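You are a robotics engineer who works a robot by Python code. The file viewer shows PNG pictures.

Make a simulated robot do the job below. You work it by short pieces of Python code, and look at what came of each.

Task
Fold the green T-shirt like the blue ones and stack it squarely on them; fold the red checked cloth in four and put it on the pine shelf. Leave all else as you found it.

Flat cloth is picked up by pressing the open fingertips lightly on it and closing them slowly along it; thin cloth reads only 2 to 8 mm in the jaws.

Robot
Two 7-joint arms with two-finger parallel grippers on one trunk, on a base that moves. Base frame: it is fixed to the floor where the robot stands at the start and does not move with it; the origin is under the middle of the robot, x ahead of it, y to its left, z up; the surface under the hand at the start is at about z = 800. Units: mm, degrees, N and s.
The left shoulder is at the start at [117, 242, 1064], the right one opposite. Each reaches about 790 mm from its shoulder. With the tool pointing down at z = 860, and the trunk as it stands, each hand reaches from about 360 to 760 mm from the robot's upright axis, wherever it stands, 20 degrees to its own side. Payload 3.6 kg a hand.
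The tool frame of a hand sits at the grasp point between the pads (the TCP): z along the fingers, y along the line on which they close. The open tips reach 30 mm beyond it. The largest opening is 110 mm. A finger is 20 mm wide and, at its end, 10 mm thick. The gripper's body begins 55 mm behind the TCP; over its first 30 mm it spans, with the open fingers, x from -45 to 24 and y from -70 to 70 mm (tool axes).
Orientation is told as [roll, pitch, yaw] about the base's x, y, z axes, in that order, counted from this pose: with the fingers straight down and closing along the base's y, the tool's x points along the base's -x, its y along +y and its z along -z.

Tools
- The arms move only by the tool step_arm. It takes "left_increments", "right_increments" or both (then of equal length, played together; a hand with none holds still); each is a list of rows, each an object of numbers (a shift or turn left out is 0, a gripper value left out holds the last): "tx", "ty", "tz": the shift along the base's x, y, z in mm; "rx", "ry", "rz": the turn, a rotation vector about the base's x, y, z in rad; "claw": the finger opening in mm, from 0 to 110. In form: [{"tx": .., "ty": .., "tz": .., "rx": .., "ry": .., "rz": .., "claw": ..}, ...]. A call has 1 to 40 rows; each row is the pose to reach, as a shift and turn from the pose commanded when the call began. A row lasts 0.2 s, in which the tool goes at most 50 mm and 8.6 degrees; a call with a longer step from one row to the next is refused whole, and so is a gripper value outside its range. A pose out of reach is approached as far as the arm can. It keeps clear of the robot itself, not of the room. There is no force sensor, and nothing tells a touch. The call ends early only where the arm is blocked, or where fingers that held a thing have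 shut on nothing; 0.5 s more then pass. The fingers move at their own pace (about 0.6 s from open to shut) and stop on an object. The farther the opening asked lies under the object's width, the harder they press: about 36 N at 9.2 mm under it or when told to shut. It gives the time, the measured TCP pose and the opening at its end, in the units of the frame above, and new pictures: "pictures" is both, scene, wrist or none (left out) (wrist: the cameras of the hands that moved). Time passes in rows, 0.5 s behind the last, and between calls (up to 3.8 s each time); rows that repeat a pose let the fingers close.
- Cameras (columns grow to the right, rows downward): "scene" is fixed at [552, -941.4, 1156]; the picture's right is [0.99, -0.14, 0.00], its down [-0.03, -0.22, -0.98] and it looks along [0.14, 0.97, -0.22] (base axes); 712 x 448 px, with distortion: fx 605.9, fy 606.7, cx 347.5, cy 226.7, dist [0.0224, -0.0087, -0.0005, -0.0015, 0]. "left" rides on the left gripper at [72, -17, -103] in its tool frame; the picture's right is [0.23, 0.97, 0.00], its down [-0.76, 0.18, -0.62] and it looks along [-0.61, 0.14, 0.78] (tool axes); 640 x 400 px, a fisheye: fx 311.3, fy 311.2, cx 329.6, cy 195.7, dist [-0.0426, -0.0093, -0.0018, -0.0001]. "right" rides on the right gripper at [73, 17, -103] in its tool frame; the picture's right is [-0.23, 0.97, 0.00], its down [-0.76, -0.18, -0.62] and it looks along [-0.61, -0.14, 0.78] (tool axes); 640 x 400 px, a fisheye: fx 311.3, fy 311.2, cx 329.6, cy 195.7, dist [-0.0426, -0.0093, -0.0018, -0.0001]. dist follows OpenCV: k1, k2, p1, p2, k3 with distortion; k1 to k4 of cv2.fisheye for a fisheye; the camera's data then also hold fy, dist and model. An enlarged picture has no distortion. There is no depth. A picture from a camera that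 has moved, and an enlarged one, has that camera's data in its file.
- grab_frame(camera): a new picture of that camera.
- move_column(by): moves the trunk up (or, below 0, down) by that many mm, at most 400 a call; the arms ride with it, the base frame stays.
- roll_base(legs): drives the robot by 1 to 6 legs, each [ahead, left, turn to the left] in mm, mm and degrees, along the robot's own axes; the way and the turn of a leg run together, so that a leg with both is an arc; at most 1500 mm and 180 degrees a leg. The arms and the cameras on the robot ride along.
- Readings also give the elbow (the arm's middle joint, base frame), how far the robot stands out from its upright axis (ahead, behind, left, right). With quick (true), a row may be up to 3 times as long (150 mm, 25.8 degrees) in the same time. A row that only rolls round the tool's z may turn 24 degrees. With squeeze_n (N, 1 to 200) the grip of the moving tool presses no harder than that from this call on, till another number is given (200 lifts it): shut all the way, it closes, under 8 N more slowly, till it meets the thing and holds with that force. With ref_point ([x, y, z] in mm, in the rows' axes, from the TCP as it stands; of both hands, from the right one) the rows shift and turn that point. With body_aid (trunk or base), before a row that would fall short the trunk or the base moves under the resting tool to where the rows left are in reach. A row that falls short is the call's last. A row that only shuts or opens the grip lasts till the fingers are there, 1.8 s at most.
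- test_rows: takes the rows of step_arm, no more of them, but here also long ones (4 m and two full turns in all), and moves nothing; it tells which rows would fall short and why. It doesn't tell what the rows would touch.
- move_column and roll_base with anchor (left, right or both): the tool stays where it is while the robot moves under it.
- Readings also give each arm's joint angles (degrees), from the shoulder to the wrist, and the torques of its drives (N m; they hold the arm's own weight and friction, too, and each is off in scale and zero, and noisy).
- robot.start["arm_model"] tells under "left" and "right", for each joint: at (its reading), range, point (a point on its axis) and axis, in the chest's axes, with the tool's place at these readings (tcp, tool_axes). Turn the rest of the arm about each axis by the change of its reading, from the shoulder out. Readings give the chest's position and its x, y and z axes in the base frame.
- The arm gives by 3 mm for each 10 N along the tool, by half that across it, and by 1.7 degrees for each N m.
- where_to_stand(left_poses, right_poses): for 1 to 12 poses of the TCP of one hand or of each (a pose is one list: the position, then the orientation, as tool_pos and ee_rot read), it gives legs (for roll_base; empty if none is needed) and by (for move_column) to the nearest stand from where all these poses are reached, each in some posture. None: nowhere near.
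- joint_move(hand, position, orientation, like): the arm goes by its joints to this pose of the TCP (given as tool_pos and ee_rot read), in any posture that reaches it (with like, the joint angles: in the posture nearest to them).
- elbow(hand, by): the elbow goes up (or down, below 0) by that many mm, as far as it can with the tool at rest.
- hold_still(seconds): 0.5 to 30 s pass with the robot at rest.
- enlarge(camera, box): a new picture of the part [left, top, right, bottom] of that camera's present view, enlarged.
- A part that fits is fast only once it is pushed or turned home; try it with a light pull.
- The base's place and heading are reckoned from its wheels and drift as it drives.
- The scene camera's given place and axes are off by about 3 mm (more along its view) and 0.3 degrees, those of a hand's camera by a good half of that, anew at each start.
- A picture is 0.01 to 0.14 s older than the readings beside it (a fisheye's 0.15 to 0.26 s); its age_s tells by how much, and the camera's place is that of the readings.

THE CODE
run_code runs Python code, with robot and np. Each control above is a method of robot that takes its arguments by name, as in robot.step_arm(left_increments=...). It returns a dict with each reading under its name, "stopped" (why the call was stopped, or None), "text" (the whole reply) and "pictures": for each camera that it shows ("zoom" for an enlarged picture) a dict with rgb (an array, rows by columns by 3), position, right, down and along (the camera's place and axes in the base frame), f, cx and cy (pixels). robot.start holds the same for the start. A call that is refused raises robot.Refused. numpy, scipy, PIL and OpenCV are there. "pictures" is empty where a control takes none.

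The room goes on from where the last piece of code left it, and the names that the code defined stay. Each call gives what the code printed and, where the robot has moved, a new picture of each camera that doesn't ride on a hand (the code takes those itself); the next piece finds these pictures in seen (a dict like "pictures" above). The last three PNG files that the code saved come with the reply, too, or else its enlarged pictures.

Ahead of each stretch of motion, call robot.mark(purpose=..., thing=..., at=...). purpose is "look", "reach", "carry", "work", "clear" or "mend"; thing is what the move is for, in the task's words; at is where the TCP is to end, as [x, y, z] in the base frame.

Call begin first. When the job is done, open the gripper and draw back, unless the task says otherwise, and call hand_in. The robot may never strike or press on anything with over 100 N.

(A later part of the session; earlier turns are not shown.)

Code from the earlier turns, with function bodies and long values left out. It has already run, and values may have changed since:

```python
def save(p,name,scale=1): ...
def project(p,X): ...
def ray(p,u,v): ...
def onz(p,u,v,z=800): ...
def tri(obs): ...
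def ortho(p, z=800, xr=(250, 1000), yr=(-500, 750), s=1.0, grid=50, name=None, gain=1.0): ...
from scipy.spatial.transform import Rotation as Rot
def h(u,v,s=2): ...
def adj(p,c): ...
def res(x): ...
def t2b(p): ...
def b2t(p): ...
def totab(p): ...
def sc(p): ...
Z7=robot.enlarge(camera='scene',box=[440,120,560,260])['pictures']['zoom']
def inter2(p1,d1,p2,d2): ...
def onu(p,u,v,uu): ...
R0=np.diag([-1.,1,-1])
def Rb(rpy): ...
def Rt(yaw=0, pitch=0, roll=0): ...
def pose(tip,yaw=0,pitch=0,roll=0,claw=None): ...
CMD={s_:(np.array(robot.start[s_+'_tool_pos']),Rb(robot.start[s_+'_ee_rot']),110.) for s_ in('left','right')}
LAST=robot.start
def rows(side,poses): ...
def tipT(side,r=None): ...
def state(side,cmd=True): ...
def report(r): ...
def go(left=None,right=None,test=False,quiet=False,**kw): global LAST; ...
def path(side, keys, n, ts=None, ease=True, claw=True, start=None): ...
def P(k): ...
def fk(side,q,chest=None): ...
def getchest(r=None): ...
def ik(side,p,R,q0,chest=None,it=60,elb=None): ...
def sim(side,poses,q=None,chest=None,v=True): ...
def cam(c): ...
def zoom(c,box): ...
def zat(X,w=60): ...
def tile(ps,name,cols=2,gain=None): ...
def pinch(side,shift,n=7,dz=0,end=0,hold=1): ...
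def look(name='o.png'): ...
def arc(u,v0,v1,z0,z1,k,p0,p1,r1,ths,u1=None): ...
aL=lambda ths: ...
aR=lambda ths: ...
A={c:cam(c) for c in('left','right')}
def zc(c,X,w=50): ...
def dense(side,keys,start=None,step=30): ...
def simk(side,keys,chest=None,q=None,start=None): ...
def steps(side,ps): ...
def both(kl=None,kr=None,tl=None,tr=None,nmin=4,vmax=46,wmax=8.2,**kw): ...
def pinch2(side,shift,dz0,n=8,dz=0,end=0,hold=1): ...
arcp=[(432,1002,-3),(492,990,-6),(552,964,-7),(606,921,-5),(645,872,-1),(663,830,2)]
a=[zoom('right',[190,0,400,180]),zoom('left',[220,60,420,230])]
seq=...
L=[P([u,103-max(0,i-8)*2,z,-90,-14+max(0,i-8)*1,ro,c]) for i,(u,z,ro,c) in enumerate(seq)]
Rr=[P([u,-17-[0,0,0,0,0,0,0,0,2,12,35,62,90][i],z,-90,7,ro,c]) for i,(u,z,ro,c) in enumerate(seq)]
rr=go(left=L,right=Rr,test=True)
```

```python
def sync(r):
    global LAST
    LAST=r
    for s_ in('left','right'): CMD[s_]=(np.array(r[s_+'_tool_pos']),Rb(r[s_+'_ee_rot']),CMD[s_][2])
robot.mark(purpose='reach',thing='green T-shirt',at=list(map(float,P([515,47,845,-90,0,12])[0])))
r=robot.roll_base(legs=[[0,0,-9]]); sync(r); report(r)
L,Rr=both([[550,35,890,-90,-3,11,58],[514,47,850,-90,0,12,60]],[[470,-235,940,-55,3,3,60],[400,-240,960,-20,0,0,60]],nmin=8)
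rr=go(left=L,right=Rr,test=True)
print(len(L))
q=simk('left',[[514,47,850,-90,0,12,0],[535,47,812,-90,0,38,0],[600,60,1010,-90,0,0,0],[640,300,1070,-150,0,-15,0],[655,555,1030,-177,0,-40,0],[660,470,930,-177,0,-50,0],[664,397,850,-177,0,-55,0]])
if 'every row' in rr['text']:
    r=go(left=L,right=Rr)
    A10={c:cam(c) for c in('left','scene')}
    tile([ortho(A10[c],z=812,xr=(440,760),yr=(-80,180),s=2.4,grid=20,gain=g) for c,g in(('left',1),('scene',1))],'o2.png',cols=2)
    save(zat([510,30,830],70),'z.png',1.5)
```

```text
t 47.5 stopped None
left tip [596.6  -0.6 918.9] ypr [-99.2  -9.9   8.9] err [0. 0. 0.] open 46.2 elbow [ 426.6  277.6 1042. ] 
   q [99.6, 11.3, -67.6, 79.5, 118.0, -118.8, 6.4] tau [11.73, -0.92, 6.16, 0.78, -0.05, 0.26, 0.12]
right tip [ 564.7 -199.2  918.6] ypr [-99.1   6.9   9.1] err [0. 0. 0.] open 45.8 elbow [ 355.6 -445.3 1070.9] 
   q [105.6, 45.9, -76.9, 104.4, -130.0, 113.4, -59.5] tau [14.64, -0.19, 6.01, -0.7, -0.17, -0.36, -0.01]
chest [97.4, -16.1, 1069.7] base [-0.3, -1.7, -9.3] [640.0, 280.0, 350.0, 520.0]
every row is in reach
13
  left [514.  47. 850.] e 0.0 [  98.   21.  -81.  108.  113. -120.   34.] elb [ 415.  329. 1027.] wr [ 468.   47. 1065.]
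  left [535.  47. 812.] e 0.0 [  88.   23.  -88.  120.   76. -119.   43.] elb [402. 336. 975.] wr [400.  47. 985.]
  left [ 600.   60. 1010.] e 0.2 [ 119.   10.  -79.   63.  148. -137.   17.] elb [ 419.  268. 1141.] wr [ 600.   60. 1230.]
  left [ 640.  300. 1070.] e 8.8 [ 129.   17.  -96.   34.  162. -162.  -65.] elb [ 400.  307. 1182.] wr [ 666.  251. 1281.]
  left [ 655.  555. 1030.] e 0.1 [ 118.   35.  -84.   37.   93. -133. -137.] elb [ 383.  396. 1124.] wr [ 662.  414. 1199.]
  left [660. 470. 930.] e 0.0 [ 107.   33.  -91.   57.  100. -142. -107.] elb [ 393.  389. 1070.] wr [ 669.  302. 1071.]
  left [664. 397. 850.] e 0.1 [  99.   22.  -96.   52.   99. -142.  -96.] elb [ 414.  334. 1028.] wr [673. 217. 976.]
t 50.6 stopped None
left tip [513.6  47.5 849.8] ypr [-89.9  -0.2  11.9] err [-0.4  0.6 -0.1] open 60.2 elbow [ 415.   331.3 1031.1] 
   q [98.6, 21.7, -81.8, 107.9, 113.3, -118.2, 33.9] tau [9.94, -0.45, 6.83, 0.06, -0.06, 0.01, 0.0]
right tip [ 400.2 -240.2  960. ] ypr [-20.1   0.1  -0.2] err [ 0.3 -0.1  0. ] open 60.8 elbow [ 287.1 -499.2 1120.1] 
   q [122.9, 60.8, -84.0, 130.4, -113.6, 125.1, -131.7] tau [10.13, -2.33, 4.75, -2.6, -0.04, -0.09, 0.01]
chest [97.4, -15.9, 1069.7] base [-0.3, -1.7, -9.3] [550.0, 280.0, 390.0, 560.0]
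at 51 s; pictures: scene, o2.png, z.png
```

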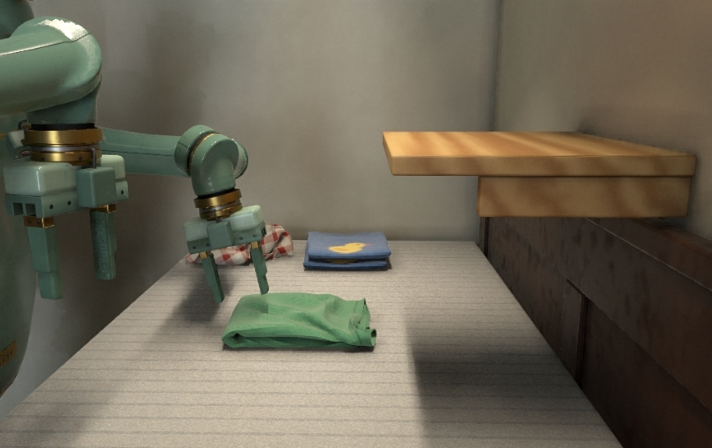

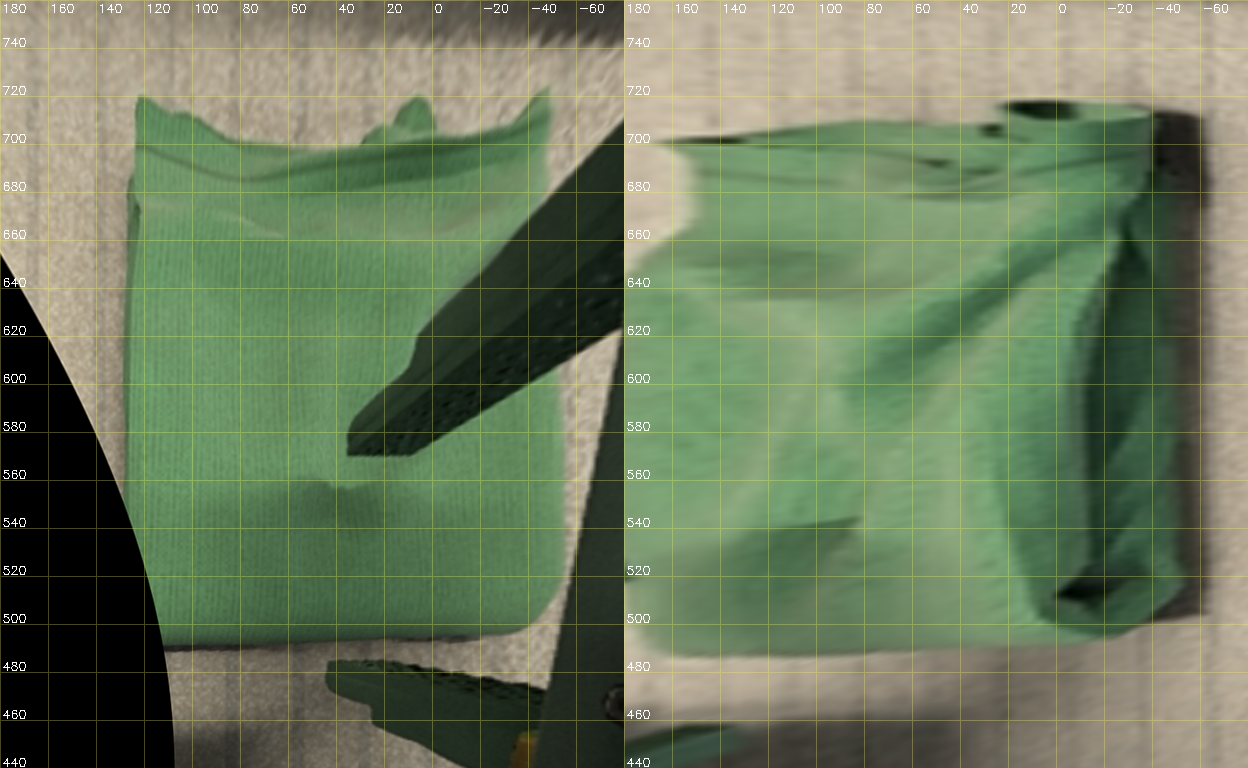

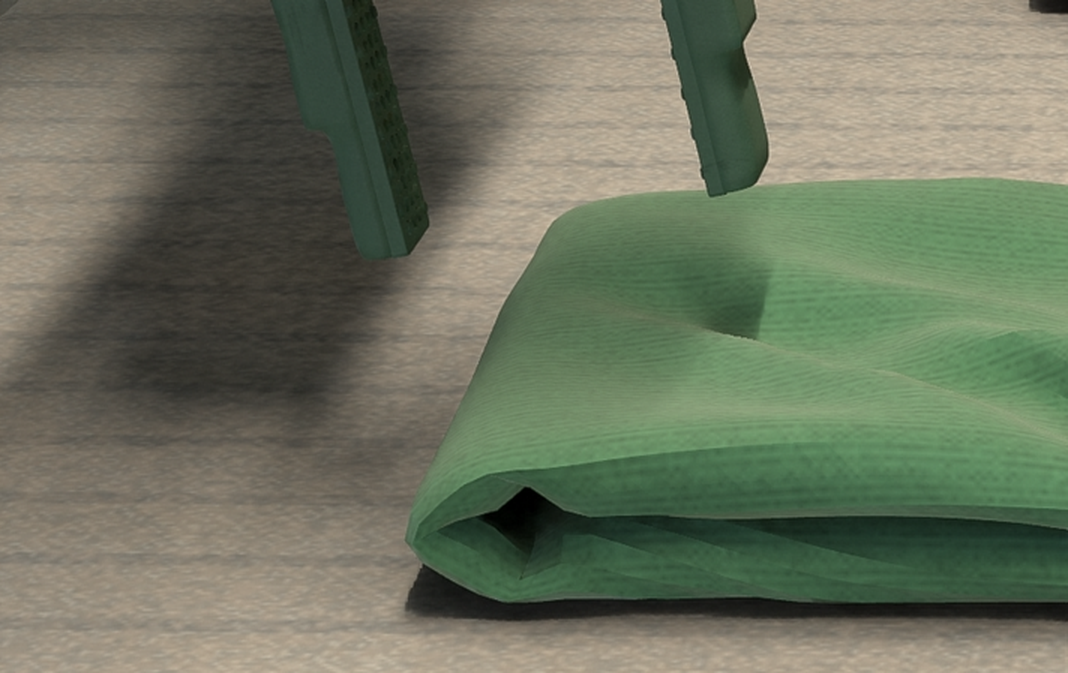

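```python
def scoop(ul,phi,w,dz=0,claw=None):
    f=np.radians(phi); zl=800.8+8*np.sin(f)+dz
    return P([ul+w/2*np.cos(f),44,zl+w/2*np.sin(f),-90,0,phi,w if claw is None else claw])
L=[scoop(485,13,60,30),scoop(486,15,60,14),scoop(487,16,60,4),scoop(489,16,60),scoop(494,17,54),scoop(499,18,48),scoop(505,19,42),scoop(510,21,36),scoop(515,23,31),scoop(519,26,26),scoop(523,29,21),scoop(527,33,16),scoop(530,36,11,claw=8),scoop(531,37,9,claw=0),scoop(531,37,9,claw=0)]
robot.mark(purpose='reach',thing='green T-shirt',at=list(map(float,L[-1][0])))
r=go(left=L)
save(zat([560,30,840],80),'z.png',1.6)
tile([cam('left'),zoom('left',[200,20,460,220])],'o.png',gain=[1.2,1.2])
```

```text
t 53.6 stopped None
left tip [534.2  43.8 810.2] ypr [-90.1   0.1  37. ] err [-0.4 -0.2  1.9] open 8.5 elbow [402.3 333.5 977. ] 
   q [88.5, 22.1, -88.1, 118.8, 76.9, -118.7, 42.5] tau [7.94, -0.98, 4.96, 1.12, -0.25, -0.19, 0.11]
right tip [ 400.  -240.2  959.9] ypr [-20.2   0.1  -0.2] err [ 0.1 -0.1 -0.1] open 60.8 elbow [ 287.1 -499.2 1120.1] 
   q [122.8, 60.8, -84.0, 130.4, -113.7, 125.0, -131.6] tau [10.25, -2.09, 4.88, -2.39, -0.05, -0.18, -0.01]
chest [96.4, -15.9, 1070.2] base [-0.3, -1.7, -9.3] [540.0, 280.0, 390.0, 560.0]
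at 54 s; pictures: scene, z.png, o.png
```

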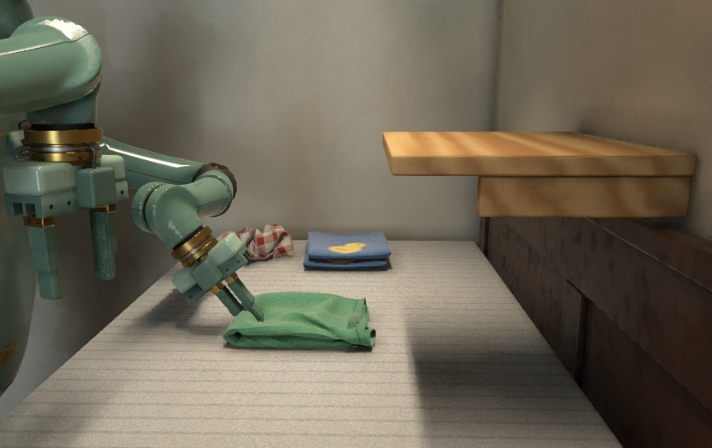

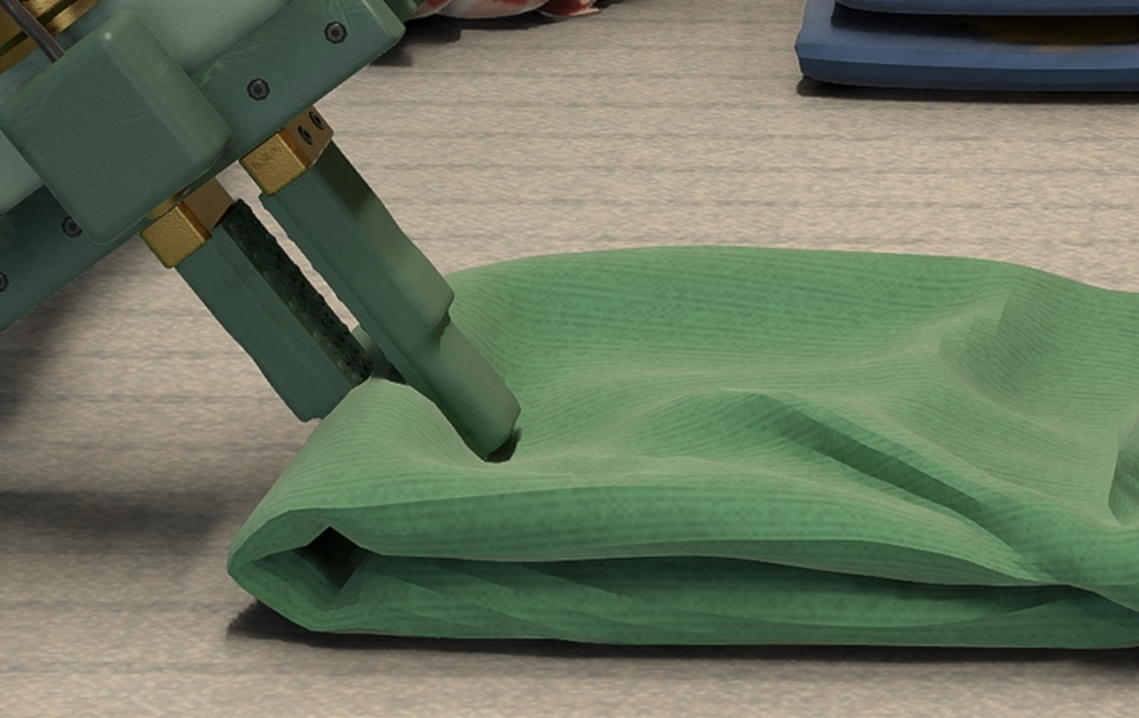

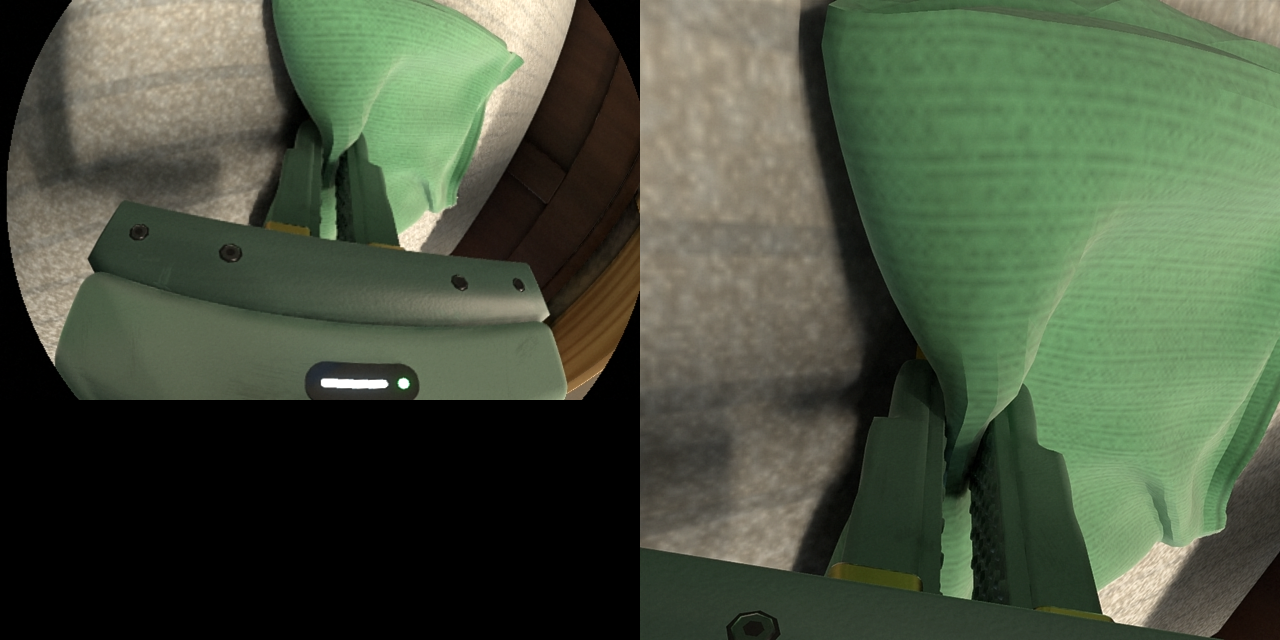

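```python
L,_=both([[540,44,850,-90,0,36,0],[565,44,930,-90,0,24,0],[590,55,1025,-95,0,6,0]],nmin=12)
robot.mark(purpose='carry',thing='green T-shirt',at=list(map(float,P([664,397,850,-177,0,-55])[0])))
r=go(left=L)
save(zoom('scene',[190,140,440,360]),'z.png',1.6)
tile([cam('left'),cam('right')],'o.png',gain=[1.2,1.6])
```

```text
t 56.8 stopped None
left tip [ 590.1   55.2 1025.3] ypr [-94.8  -0.1   6.2] err [-0.   0.3  0.3] open 8.0 elbow [ 416.8  284.1 1143.1] 
   q [119.1, 12.8, -76.0, 72.7, 143.0, -135.2, 16.8] tau [11.69, 0.43, 6.18, -0.83, -0.01, 0.0, -0.02]
right tip [ 400.3 -240.2  959.8] ypr [-20.2   0.2  -0.2] err [ 0.5 -0.1 -0.2] open 60.8 elbow [ 287.1 -499.2 1120.1] 
   q [122.8, 60.8, -84.0, 130.4, -113.6, 125.1, -131.6] tau [10.23, -1.38, 4.79, -2.35, -0.05, -0.15, -0.02]
chest [97.1, -15.8, 1069.8] base [-0.3, -1.7, -9.3] [640.0, 280.0, 360.0, 560.0]
at 58 s; pictures: scene, z.png, o.png
```

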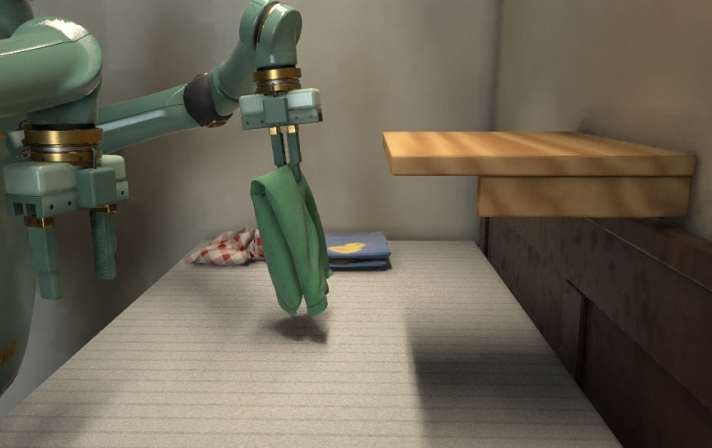

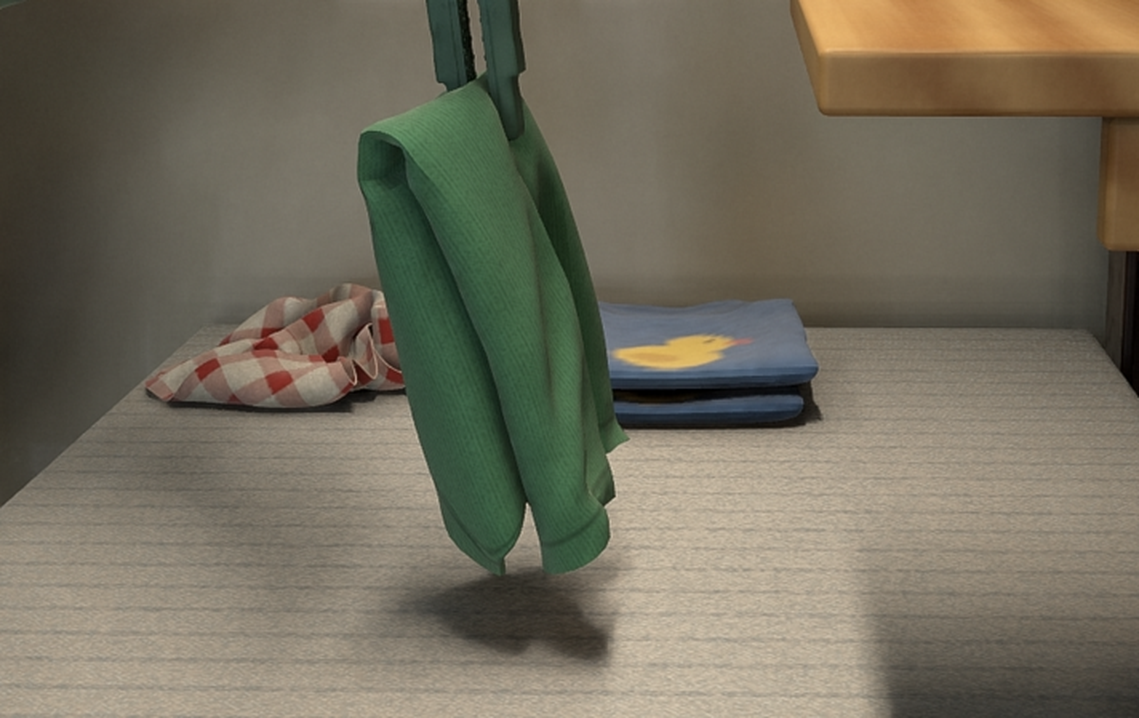

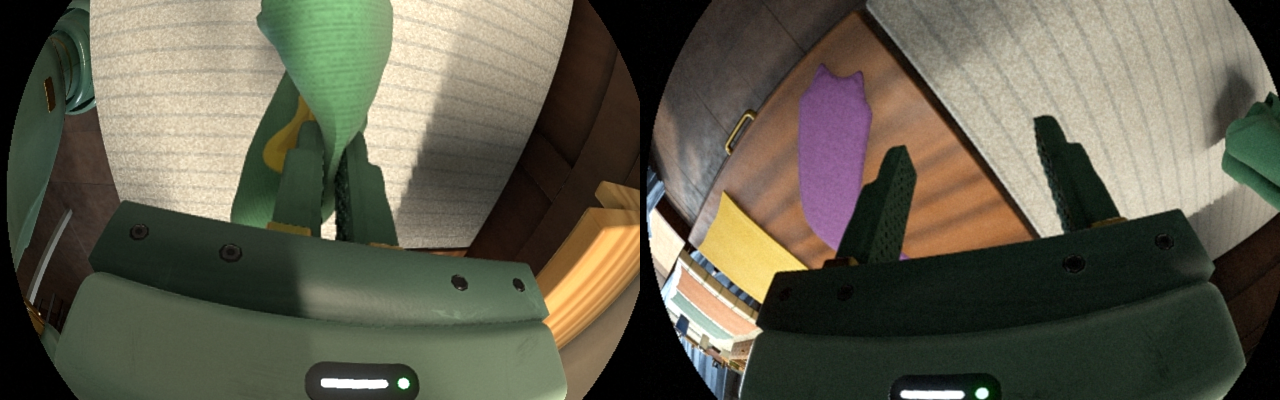

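```python
L,_=both([[615,220,1055,-130,0,-6,0],[645,430,1062,-168,0,-24,0],[656,535,1052,-179,0,-36,0]],nmin=20)
rr=go(left=L+[P([660,470,930,-179,0,-50,0]),P([666,395,852,-179,0,-58,0])],test=True)
if 'every row' in rr['text']:
    r=go(left=L)
    Zs=zoom('scene',[270,120,430,290]); save(Zs,'z.png',1.6)
    B1=cam('left'); save(B1,'o.png',2)
```

```text
left hand would fall short: row 8, 9, 10, 11 (row 8: joint 5 at its end (1 is at the shoulder); short by 8.0 mm and 3.0 degrees; another posture of the arm reaches the last pose; with body_aid the robot looks for a place from which the rows are in reach)
at 58 s; pictures: scene
```

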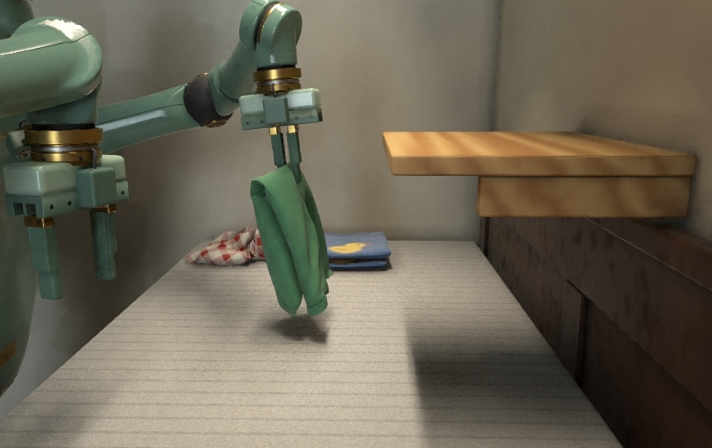

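```python
L,_=both([[605,210,1045,-128,6,3,0],[640,420,1056,-167,4,-22,0],[656,535,1052,-179,0,-36,0]],nmin=20)
rr=go(left=L+[P([660,470,930,-179,0,-50,0]),P([666,395,852,-179,0,-58,0])],test=True)
if 'every row' in rr['text']:
    r=go(left=L)
    Zs=zoom('scene',[270,120,430,290]); save(Zs,'z.png',1.6)
    B1=cam('left'); save(B1,'o.png',2)
```

```text
every row is in reach
t 62.0 stopped None
left tip [ 655.6  536.1 1051.5] ypr [-179.    -0.1  -36. ] err [-0.4  1.1 -0.5] open 7.2 elbow [ 381.1  388.7 1143.9] 
   q [122.4, 33.2, -88.5, 35.7, 102.0, -134.7, -137.6] tau [12.26, -2.12, 2.43, 0.27, -0.4, -0.25, 0.05]
right tip [ 400.3 -239.7  960. ] ypr [-20.2   0.1  -0.2] err [0.4 0.4 0. ] open 60.8 elbow [ 287.6 -499.1 1119. ] 
   q [123.0, 60.8, -83.9, 130.4, -113.6, 125.2, -131.7] tau [10.09, -2.23, 4.8, -2.07, -0.09, -0.15, -0.02]
chest [97.6, -15.5, 1069.1] base [-0.3, -1.7, -9.3] [760.0, 280.0, 540.0, 560.0]
at 64 s; pictures: scene, z.png, o.png
```

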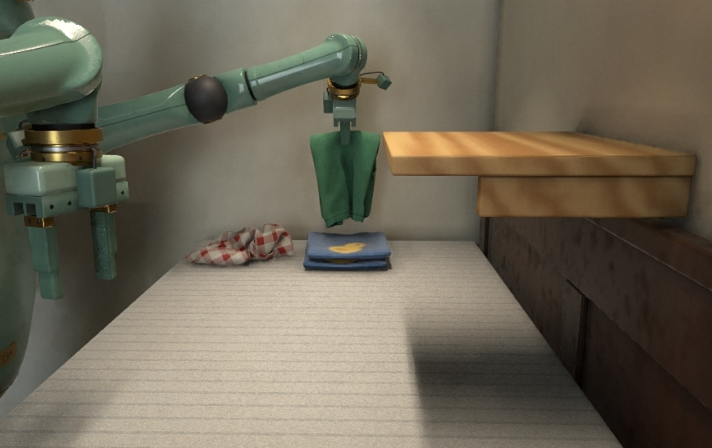

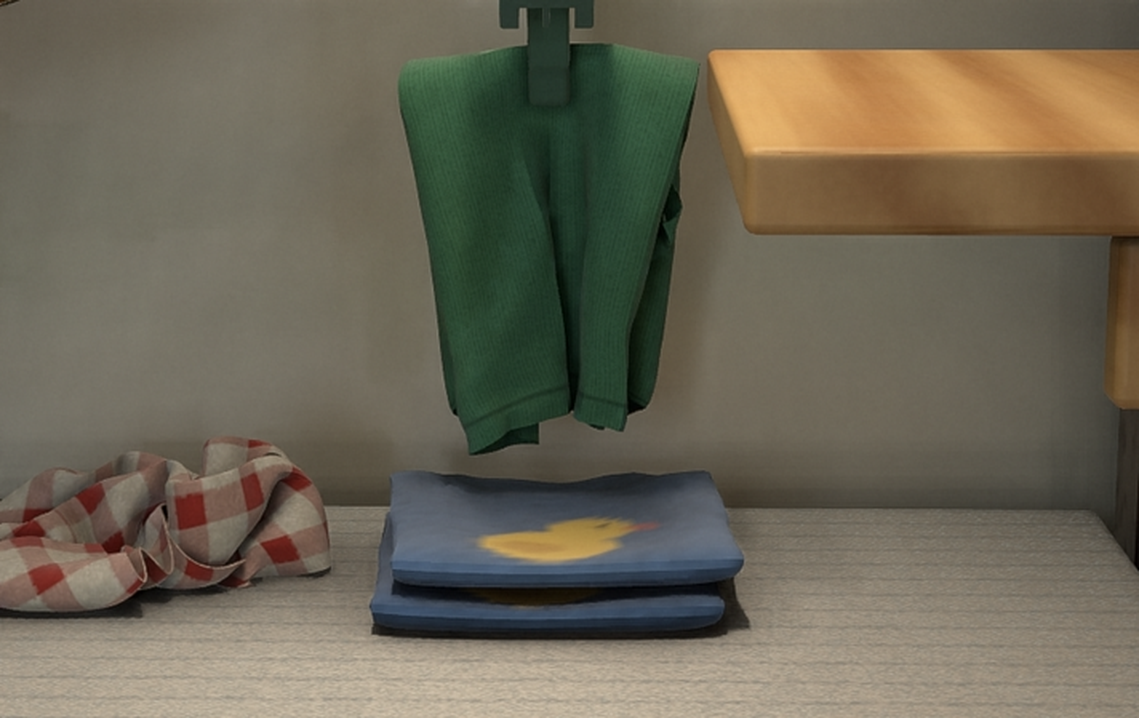

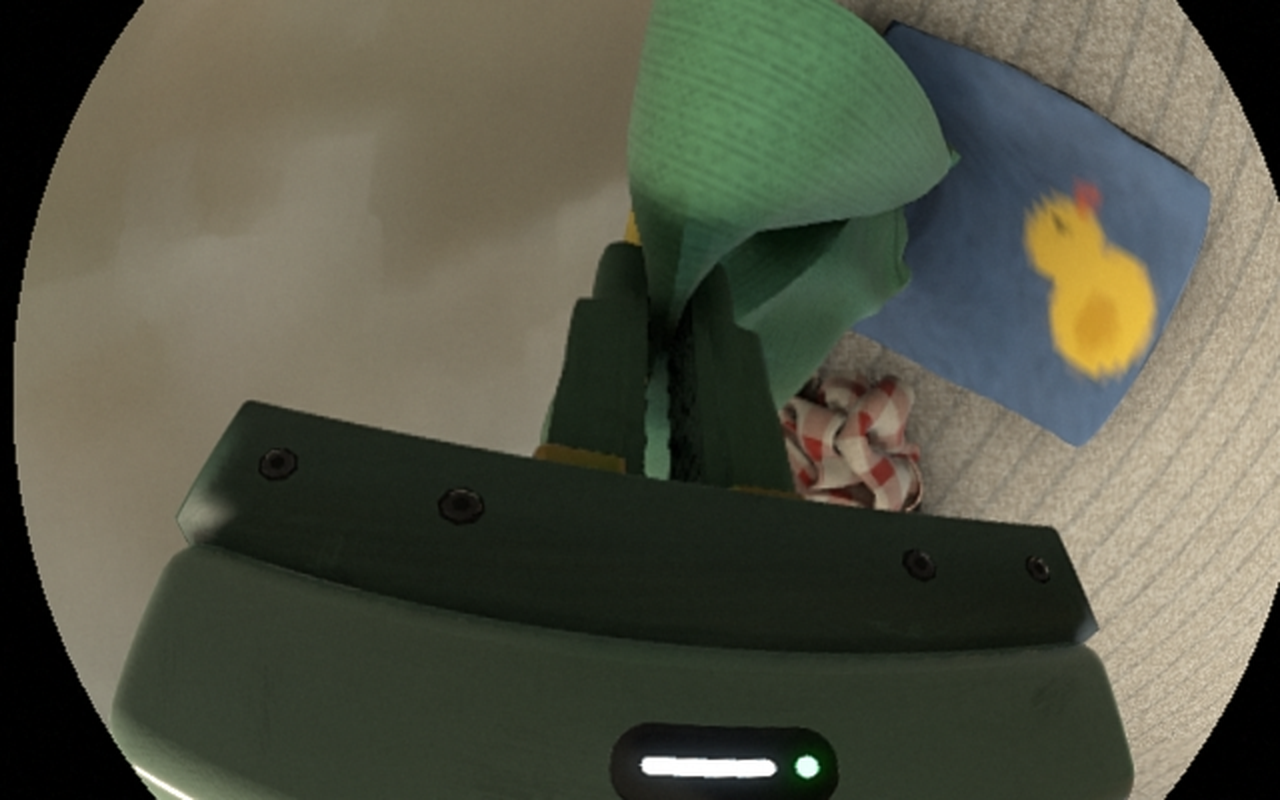

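```python
for a_,b_ in [((470,455),(908,283)),((625,432),(958,155)),((743,563),(1208,190)),((393,570),(1080,444)),((710,473),(893,22))]:
    print(tri([(Zs,*h(*a_,1.6)),(B1,*h(*b_,2))]))
for b_ in [(1208,190),(1080,444),(893,22)]: print(onz(B1,*h(*b_),832))
ortho(B1,z=835,xr=(520,800),yr=(320,660),s=2.5,grid=20,name='o.png');
```

```text
(array([617.6, 501. , 861. ]), [1.9907872396604267, 1.9907872396605275])
(array([696.7, 503.3, 874.9]), [1.9422977931506282, 1.9422977931506804])
(array([755.3, 375.1, 836.8]), [1.4782539945235682, 1.4782539945233306])
(array([586.2, 364.5, 834.1]), [0.012161186444263679, 0.012161186444353817])
(array([745.4, 564.7, 838.6]), [1.353685646980625, 1.3536856469807785])
[754.1 373.7 832. ]
[585.3 363.8 832. ]
[744.4 566.6 832. ]
at 64 s; pictures: o.png
```

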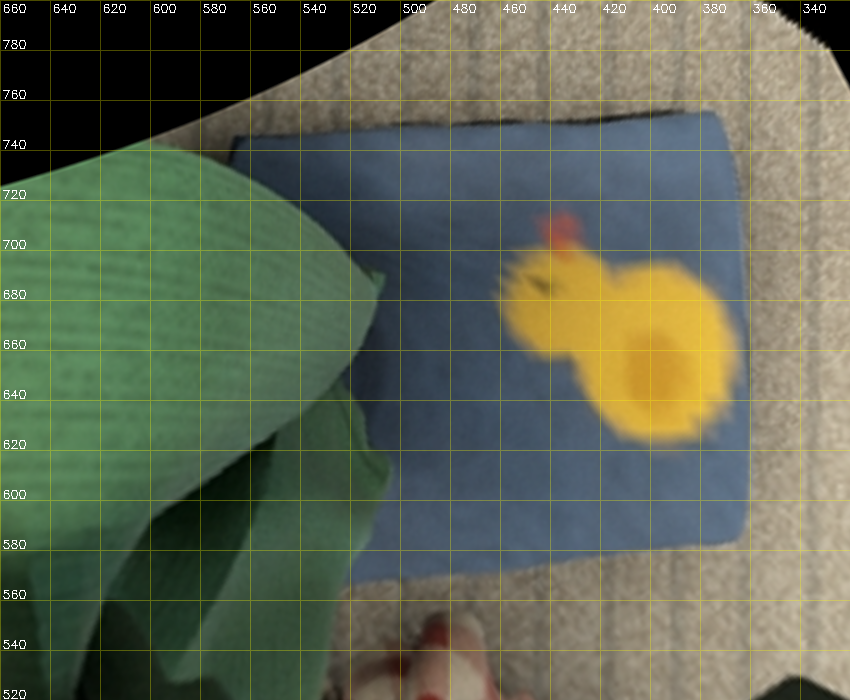

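```python
def PL(k):
    p,R,_=P(k); return list(map(float,np.r_[p,Rot.from_matrix(R@R0.T).as_euler('xyz',degrees=True)]))
ks=[[630,430,1055,-179,0,22],[656,545,1045,-179,0,0],[656,545,1020,-179,0,0],[660,470,930,-179,0,-15],[666,395,852,-179,0,-55]]
print(robot.where_to_stand(left_poses=[PL(k) for k in ks])['text'])
print(robot.where_to_stand(left_poses=[PL(k) for k in ks[1:]])['text'])
cp,cR=getchest()
for du,dv in((0,0),(25,70),(30,110)):
    print(du,dv); simk('left',[k+[0] for k in ks],chest=(cp+t2b([du,dv,0]),cR))
print('turn in place test'); simk('left',[[600,330,1050,-179,0,0,0],[590,300,1045,-179,0,25,0]])
```

```text
legs: [[75.0, 150.0, 0.0], [0.0, 0.0, -15.0]]
by: 0.0
legs: [[75.0, 150.0, 0.0], [0.0, 0.0, -15.0]]
by: 0.0
0 0
  left [ 630.  430. 1055.] e 6.0 [ 124.   31.  -62.   11.  151. -161. -120.] elb [ 379.  381. 1165.] wr [ 621.  509. 1258.]
  left [ 656.  545. 1045.] e 82.0 [ 131.   27.  -32.    4.   60. -123. -166.] elb [ 364.  370. 1207.] wr [ 599.  506. 1309.]
  left [ 656.  545. 1020.] e 141.0 [ 133.   26.  -35.    4.   54. -113. -170.] elb [ 360.  367. 1216.] wr [ 592.  501. 1327.]
  left [660. 470. 930.] e 0.0 [  92.   23.  -13.   46.   75. -160. -126.] elb [ 403.  361. 1021.] wr [ 661.  413. 1143.]
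  left [666. 395. 852.] e 0.1 [  76.   13.  -36.   55.   45. -154. -115.] elb [395. 296. 931.] wr [669. 215. 978.]
25 70
  left [ 630.  430. 1055.] e 5.0 [ 118.   46.  -70.   56.  162. -146. -102.] elb [ 368.  520. 1124.] wr [ 625.  511. 1258.]
  left [ 656.  545. 1045.] e 0.1 [ 123.   34.  -69.   24.  132. -153. -127.] elb [ 401.  463. 1154.] wr [ 656.  545. 1265.]
  left [ 656.  545. 1020.] e 0.1 [ 119.   38.  -69.   34.  134. -151. -123.] elb [ 394.  485. 1132.] wr [ 656.  545. 1240.]
  left [660. 470. 930.] e 0.0 [ 107.   42.  -75.   66.  125. -142. -104.] elb [ 393.  499. 1075.] wr [ 661.  413. 1143.]
  left [666. 395. 852.] e 0.1 [ 103.   19. -104.   63.  119. -153.  -75.] elb [ 446.  386. 1044.] wr [669. 215. 978.]
30 110
  left [ 630.  430. 1055.] e 1.4 [ 118.   46.  -71.   63.  162. -141.  -98.] elb [ 376.  558. 1124.] wr [ 628.  512. 1259.]
  left [ 656.  545. 1045.] e 0.2 [ 122.   39.  -74.   42.  148. -158. -108.] elb [ 394.  527. 1142.] wr [ 656.  545. 1265.]
  left [ 656.  545. 1020.] e 0.0 [ 117.   42.  -71.   48.  144. -154. -109.] elb [ 391.  539. 1123.] wr [ 656.  545. 1240.]
  left [660. 470. 930.] e 0.0 [ 107.   40.  -76.   71.  130. -145.  -95.] elb [ 405.  530. 1075.] wr [ 661.  413. 1143.]
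  left [666. 395. 852.] e 0.1 [ 105.   13. -107.   61.  126. -156.  -69.] elb [ 456.  398. 1050.] wr [669. 215. 978.]
turn in place test
  left [ 600.  330. 1050.] e 0.0 [ 129.   41.  -91.   67.  157. -143.  -95.] elb [ 349.  427. 1164.] wr [ 600.  330. 1270.]
  left [ 590.  300. 1045.] e 0.0 [ 121.   49.  -79.   69.  162. -129. -104.] elb [ 333.  460. 1127.] wr [ 588.  393. 1244.]
at 65 s; pictures: scene
```

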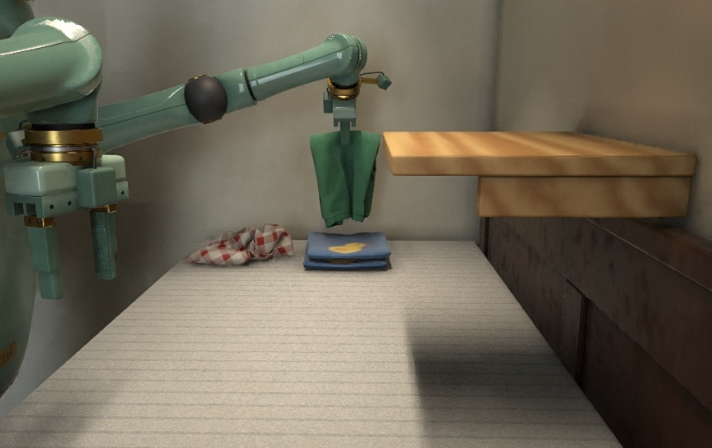

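```python
for pit,ro,uu in ((0,24,610),(5,24,615),(8,20,620)):
    L,_=both([[635,440,1052,-179,pit,-10,0],[uu,340,1045,-179,pit,ro,0]],nmin=10)
    rr=go(left=L,test=True)
    if 'every row' in rr['text']: print(pit,ro,uu); break
if 'every row' in rr['text']:
    robot.mark(purpose='mend',thing='green T-shirt',at=list(map(float,L[-1][0])))
    r=go(left=L)
    Zs=zoom('scene',[240,120,420,300]); save(Zs,'z.png',1.6)
    B1=cam('left'); save(B1,'o.png',2)
```

```text
every row is in reach
0 24 610
t 68.4 stopped None
left tip [ 610.6  341.3 1044.4] ypr [-179.2    0.    23.9] err [ 0.6  1.3 -0.6] open 6.8 elbow [ 342.2  448.2 1132.9] 
   q [121.4, 46.2, -80.3, 56.0, 163.2, -136.3, -109.2] tau [10.74, -3.03, 5.52, 0.03, 0.28, 0.54, 0.01]
right tip [ 400.5 -240.   959.9] ypr [-20.2   0.1  -0.2] err [ 0.5  0.1 -0.1] open 60.8 elbow [ 287.4 -499.2 1119.9] 
   q [122.9, 60.8, -84.0, 130.4, -113.6, 125.1, -131.7] tau [10.21, -1.96, 4.81, -2.38, -0.05, -0.21, -0.02]
chest [97.5, -15.8, 1069.5] base [-0.3, -1.7, -9.3] [710.0, 280.0, 510.0, 560.0]
at 70 s; pictures: scene, z.png, o.png
```

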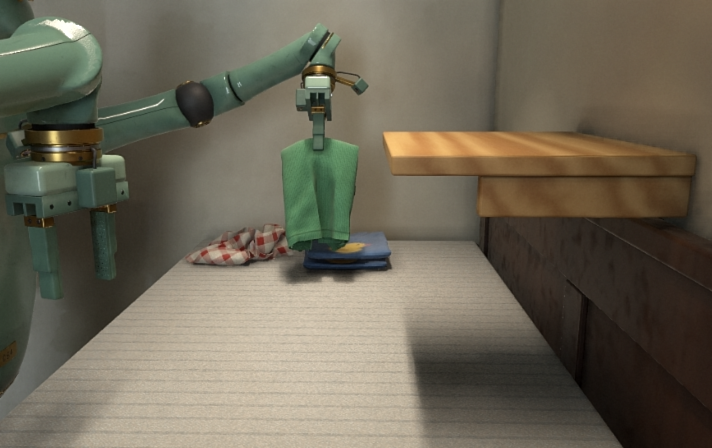

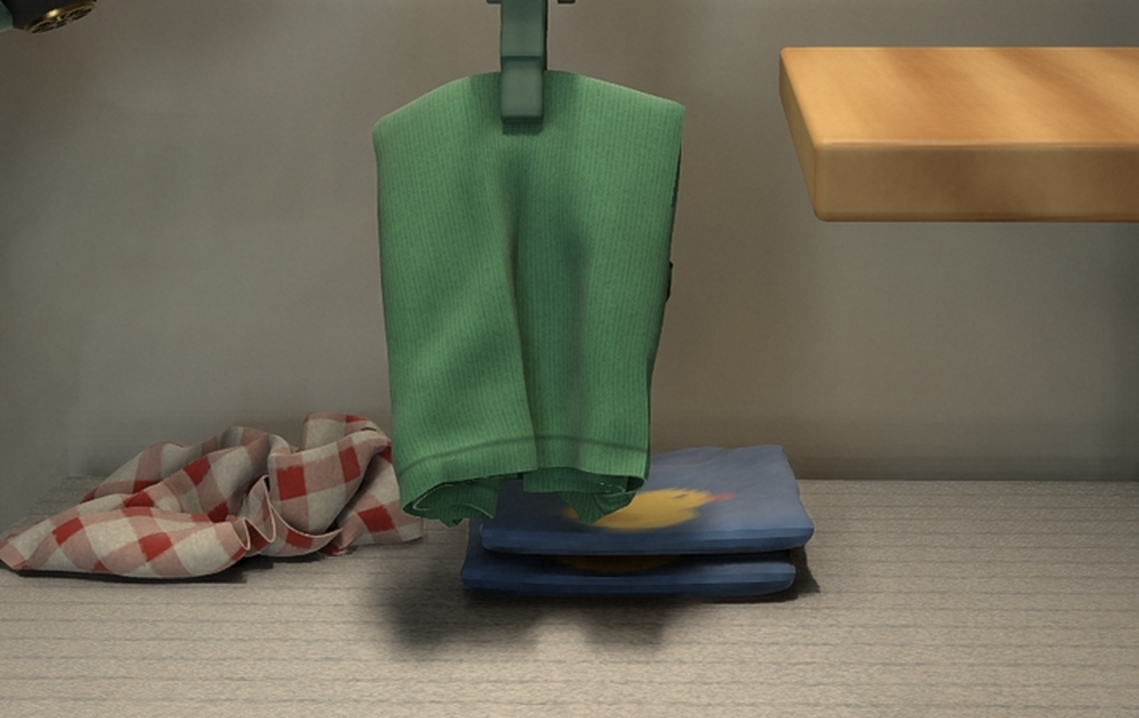

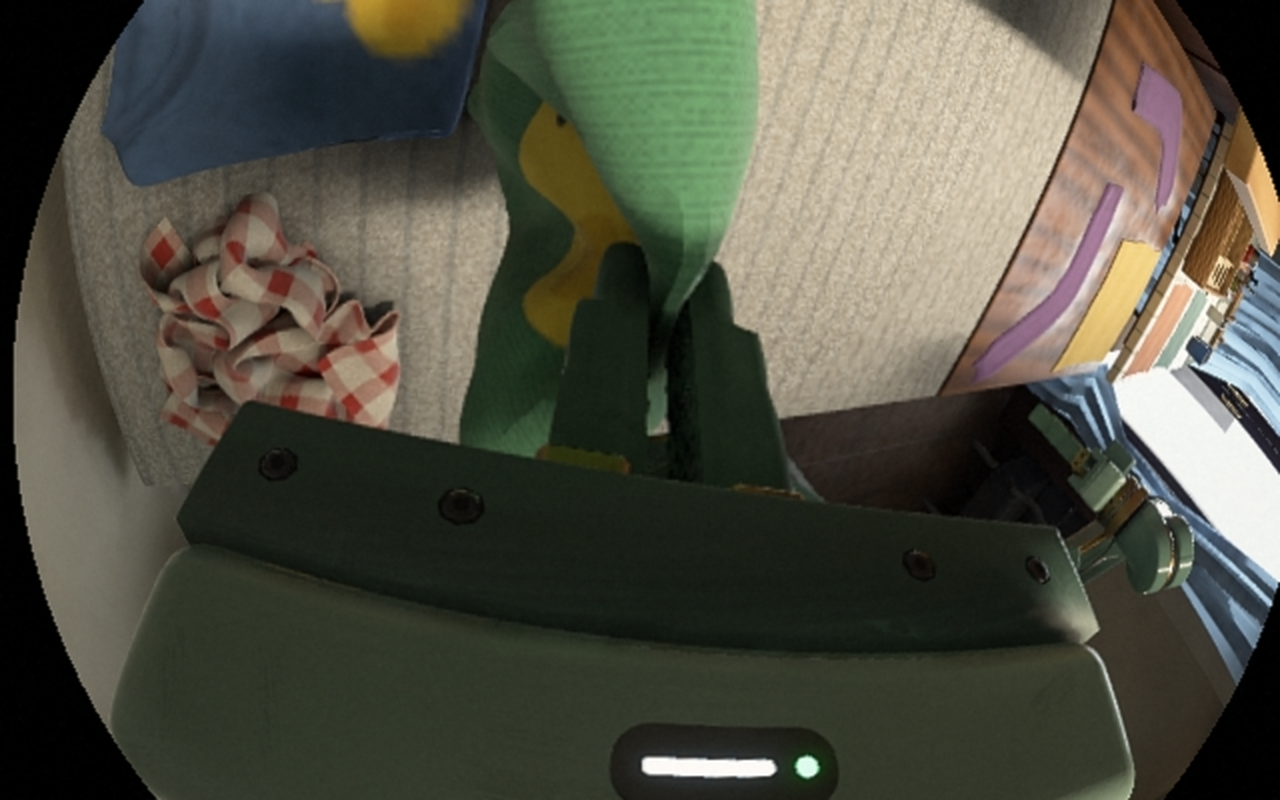

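```python
for b_ in [(63,150),(100,350),(143,485)]: print('table edge',onz(B1,*h(*b_),800))
z7=sc(Z7)
for a_ in [(436,560),(436,480)]:
  for b_ in [(527,247),(547,315)]:
    print(inter2(z7['position'],ray(z7,*h(*a_,1.5)),A['left']['position'],ray(A['left'],*b_)))
print('table far-left corner',tri([(z7,*h(402,580,1.5)),(A['left'],526,241)]))
for a_,b_ in [((597,522),(472,100)),((452,527),(470,330))]: print(tri([(Zs,*h(*a_,1.6)),(B1,*h(*b_,2))]))
CL1=zoom('left',[55,80,215,235]); save(CL1,'z.png',1.7)
ortho(B1,z=825,xr=(280,600),yr=(360,680),s=3,grid=20,name='o.png');
```

```text
table edge [592.2 631.4 800. ]
table edge [440.  627.8 800. ]
table edge [300.7 634.5 800. ]
[995.5 666.9]
[1002.5  701.9]
[992.4 662.8]
[999.3 697.4]
table far-left corner (array([973.1, 639.4, 802.6]), [0.6084421895177713, 0.6084421895178642])
(array([626.6, 359.5, 849.3]), [19.365586026531375, 19.36558602653117])
(array([534.1, 352.2, 869.8]), [46.01890412023205, 46.01890412023218])
at 70 s; pictures: z.png, o.png
```

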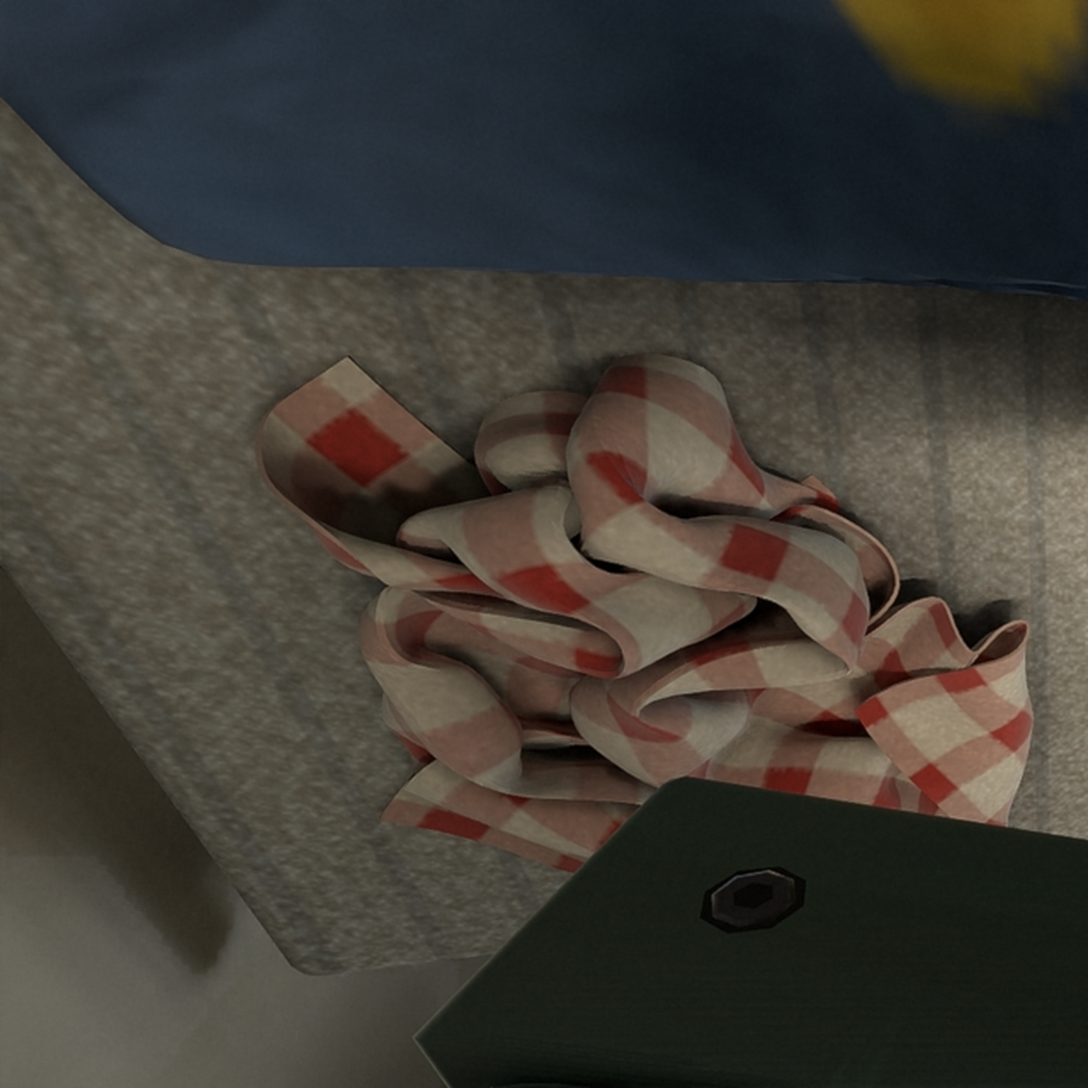

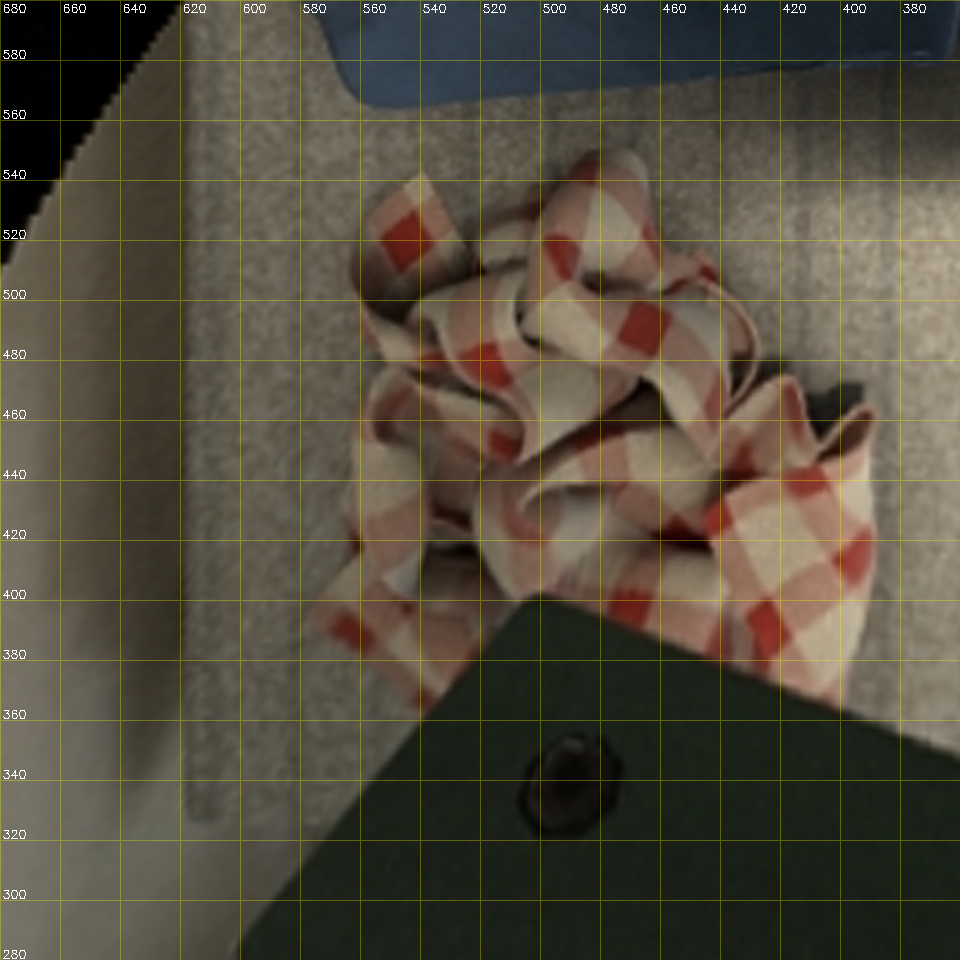

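```python
robot.mark(purpose='carry',thing='green T-shirt',at=list(map(float,P([666,395,852,-179,0,-55])[0])))
r=robot.roll_base(legs=[[-6,85,-8]]); sync(r); report(r)
for ro,pit in ((2,0),(-2,0),(-6,0)):
    L,_=both([[653,440,1055,-182,pit,14,0],[655,556,1050,-179,pit,ro,0]],nmin=12)
    rr=go(left=L+[P([655,560,1020,-179,0,ro]),P([660,470,930,-179,0,-15]),P([666,395,852,-179,0,-55])],test=True)
    if 'every row' in rr['text']: print(ro); break
if 'every row' in rr['text']:
    r=go(left=L)
    Zs=zoom('scene',[270,120,430,290]); save(Zs,'z.png',1.6)
    B1=cam('left'); save(B1,'o.png',2)
```

```text
t 71.3 stopped None
left tip [ 652.6  335.1 1044.6] ypr [172.6   0.   23.9] err [0. 0. 0.] open 6.8 elbow [ 402.7  479.4 1132.8] 
   q [121.5, 46.2, -80.3, 56.2, 163.2, -136.3, -109.1] tau [10.7, -1.87, 5.26, 0.41, 0.29, 0.66, 0.0]
right tip [ 361.2 -209.4  960.2] ypr [-28.5   0.1  -0.2] err [0. 0. 0.] open 60.8 elbow [ 212.5 -449.6 1120. ] 
   q [122.8, 60.7, -83.9, 130.4, -113.6, 125.1, -131.5] tau [9.83, -1.63, 4.93, -2.61, -0.08, -0.16, -0.02]
chest [107.6, 54.8, 1069.4] base [13.3, 87.1, -17.5] [710.0, 290.0, 510.0, 560.0]
Traceback (most recent call last):
  File "code43", line 5, in <module>
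    L,_=both([[653,440,1055,-182,pit,14,0],[655,556,1050,-179,pit,ro,0]],nmin=12)
        ~~~~^^^^^^^^^^^^^^^^^^^^^^^^^^^^^^^^^^^^^^^^^^^^^^^^^^^^^^^^^^^^^^^^^^^^^
  File "code27", line 10, in both
    raise Exception('too long')
Exception: too long
at 72 s; pictures: scene
```

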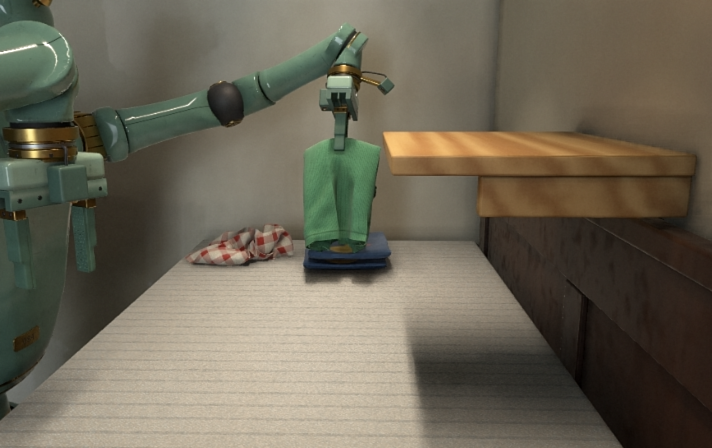

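```python
_path=path
def path(side,keys,n,ts=None,ease=True,claw=True,start=None):
    st=np.array(state(side) if start is None else start,float)
    st[3]+=360*np.round((keys[0][3]-st[3])/360)
    return _path(side,keys,n,ts,ease,claw,st)
for ro,pit in ((2,0),(-2,0),(-6,0),(-10,0)):
    L,_=both([[650,440,1055,-182,pit,12,0],[655,556,1050,-179,pit,ro,0]],nmin=12)
    rr=go(left=L+[P([655,560,1020,-179,0,ro]),P([660,470,930,-179,0,-15]),P([666,395,852,-179,0,-55])],test=True)
    if 'every row' in rr['text']: print(ro); break
if 'every row' in rr['text']:
    r=go(left=L)
    Zs=zoom('scene',[270,120,430,290]); save(Zs,'z.png',1.6)
    B1=cam('left'); save(B1,'o.png',2)
```

```text
every row is in reach
2
t 76.1 stopped None
left tip [ 654.5  555.3 1050. ] ypr [-179.    0.    2.] err [-0.5 -0.7  0. ] open 6.5 elbow [ 405.   459.7 1166. ] 
   q [129.4, 41.7, -86.9, 18.9, 140.6, -149.0, -133.9] tau [10.23, -4.12, 1.09, 1.45, -0.07, 0.3, 0.06]
right tip [ 361.2 -209.7  960. ] ypr [-28.5   0.1  -0.2] err [ 0.  -0.3 -0.2] open 60.8 elbow [ 213.3 -449.4 1119. ] 
   q [123.0, 60.7, -83.8, 130.4, -113.5, 125.2, -131.6] tau [9.85, -2.02, 4.8, -2.52, -0.02, -0.12, -0.02]
chest [108.0, 54.3, 1068.5] base [13.2, 87.2, -17.5] [680.0, 290.0, 620.0, 560.0]
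at 77 s; pictures: scene, z.png, o.png
```

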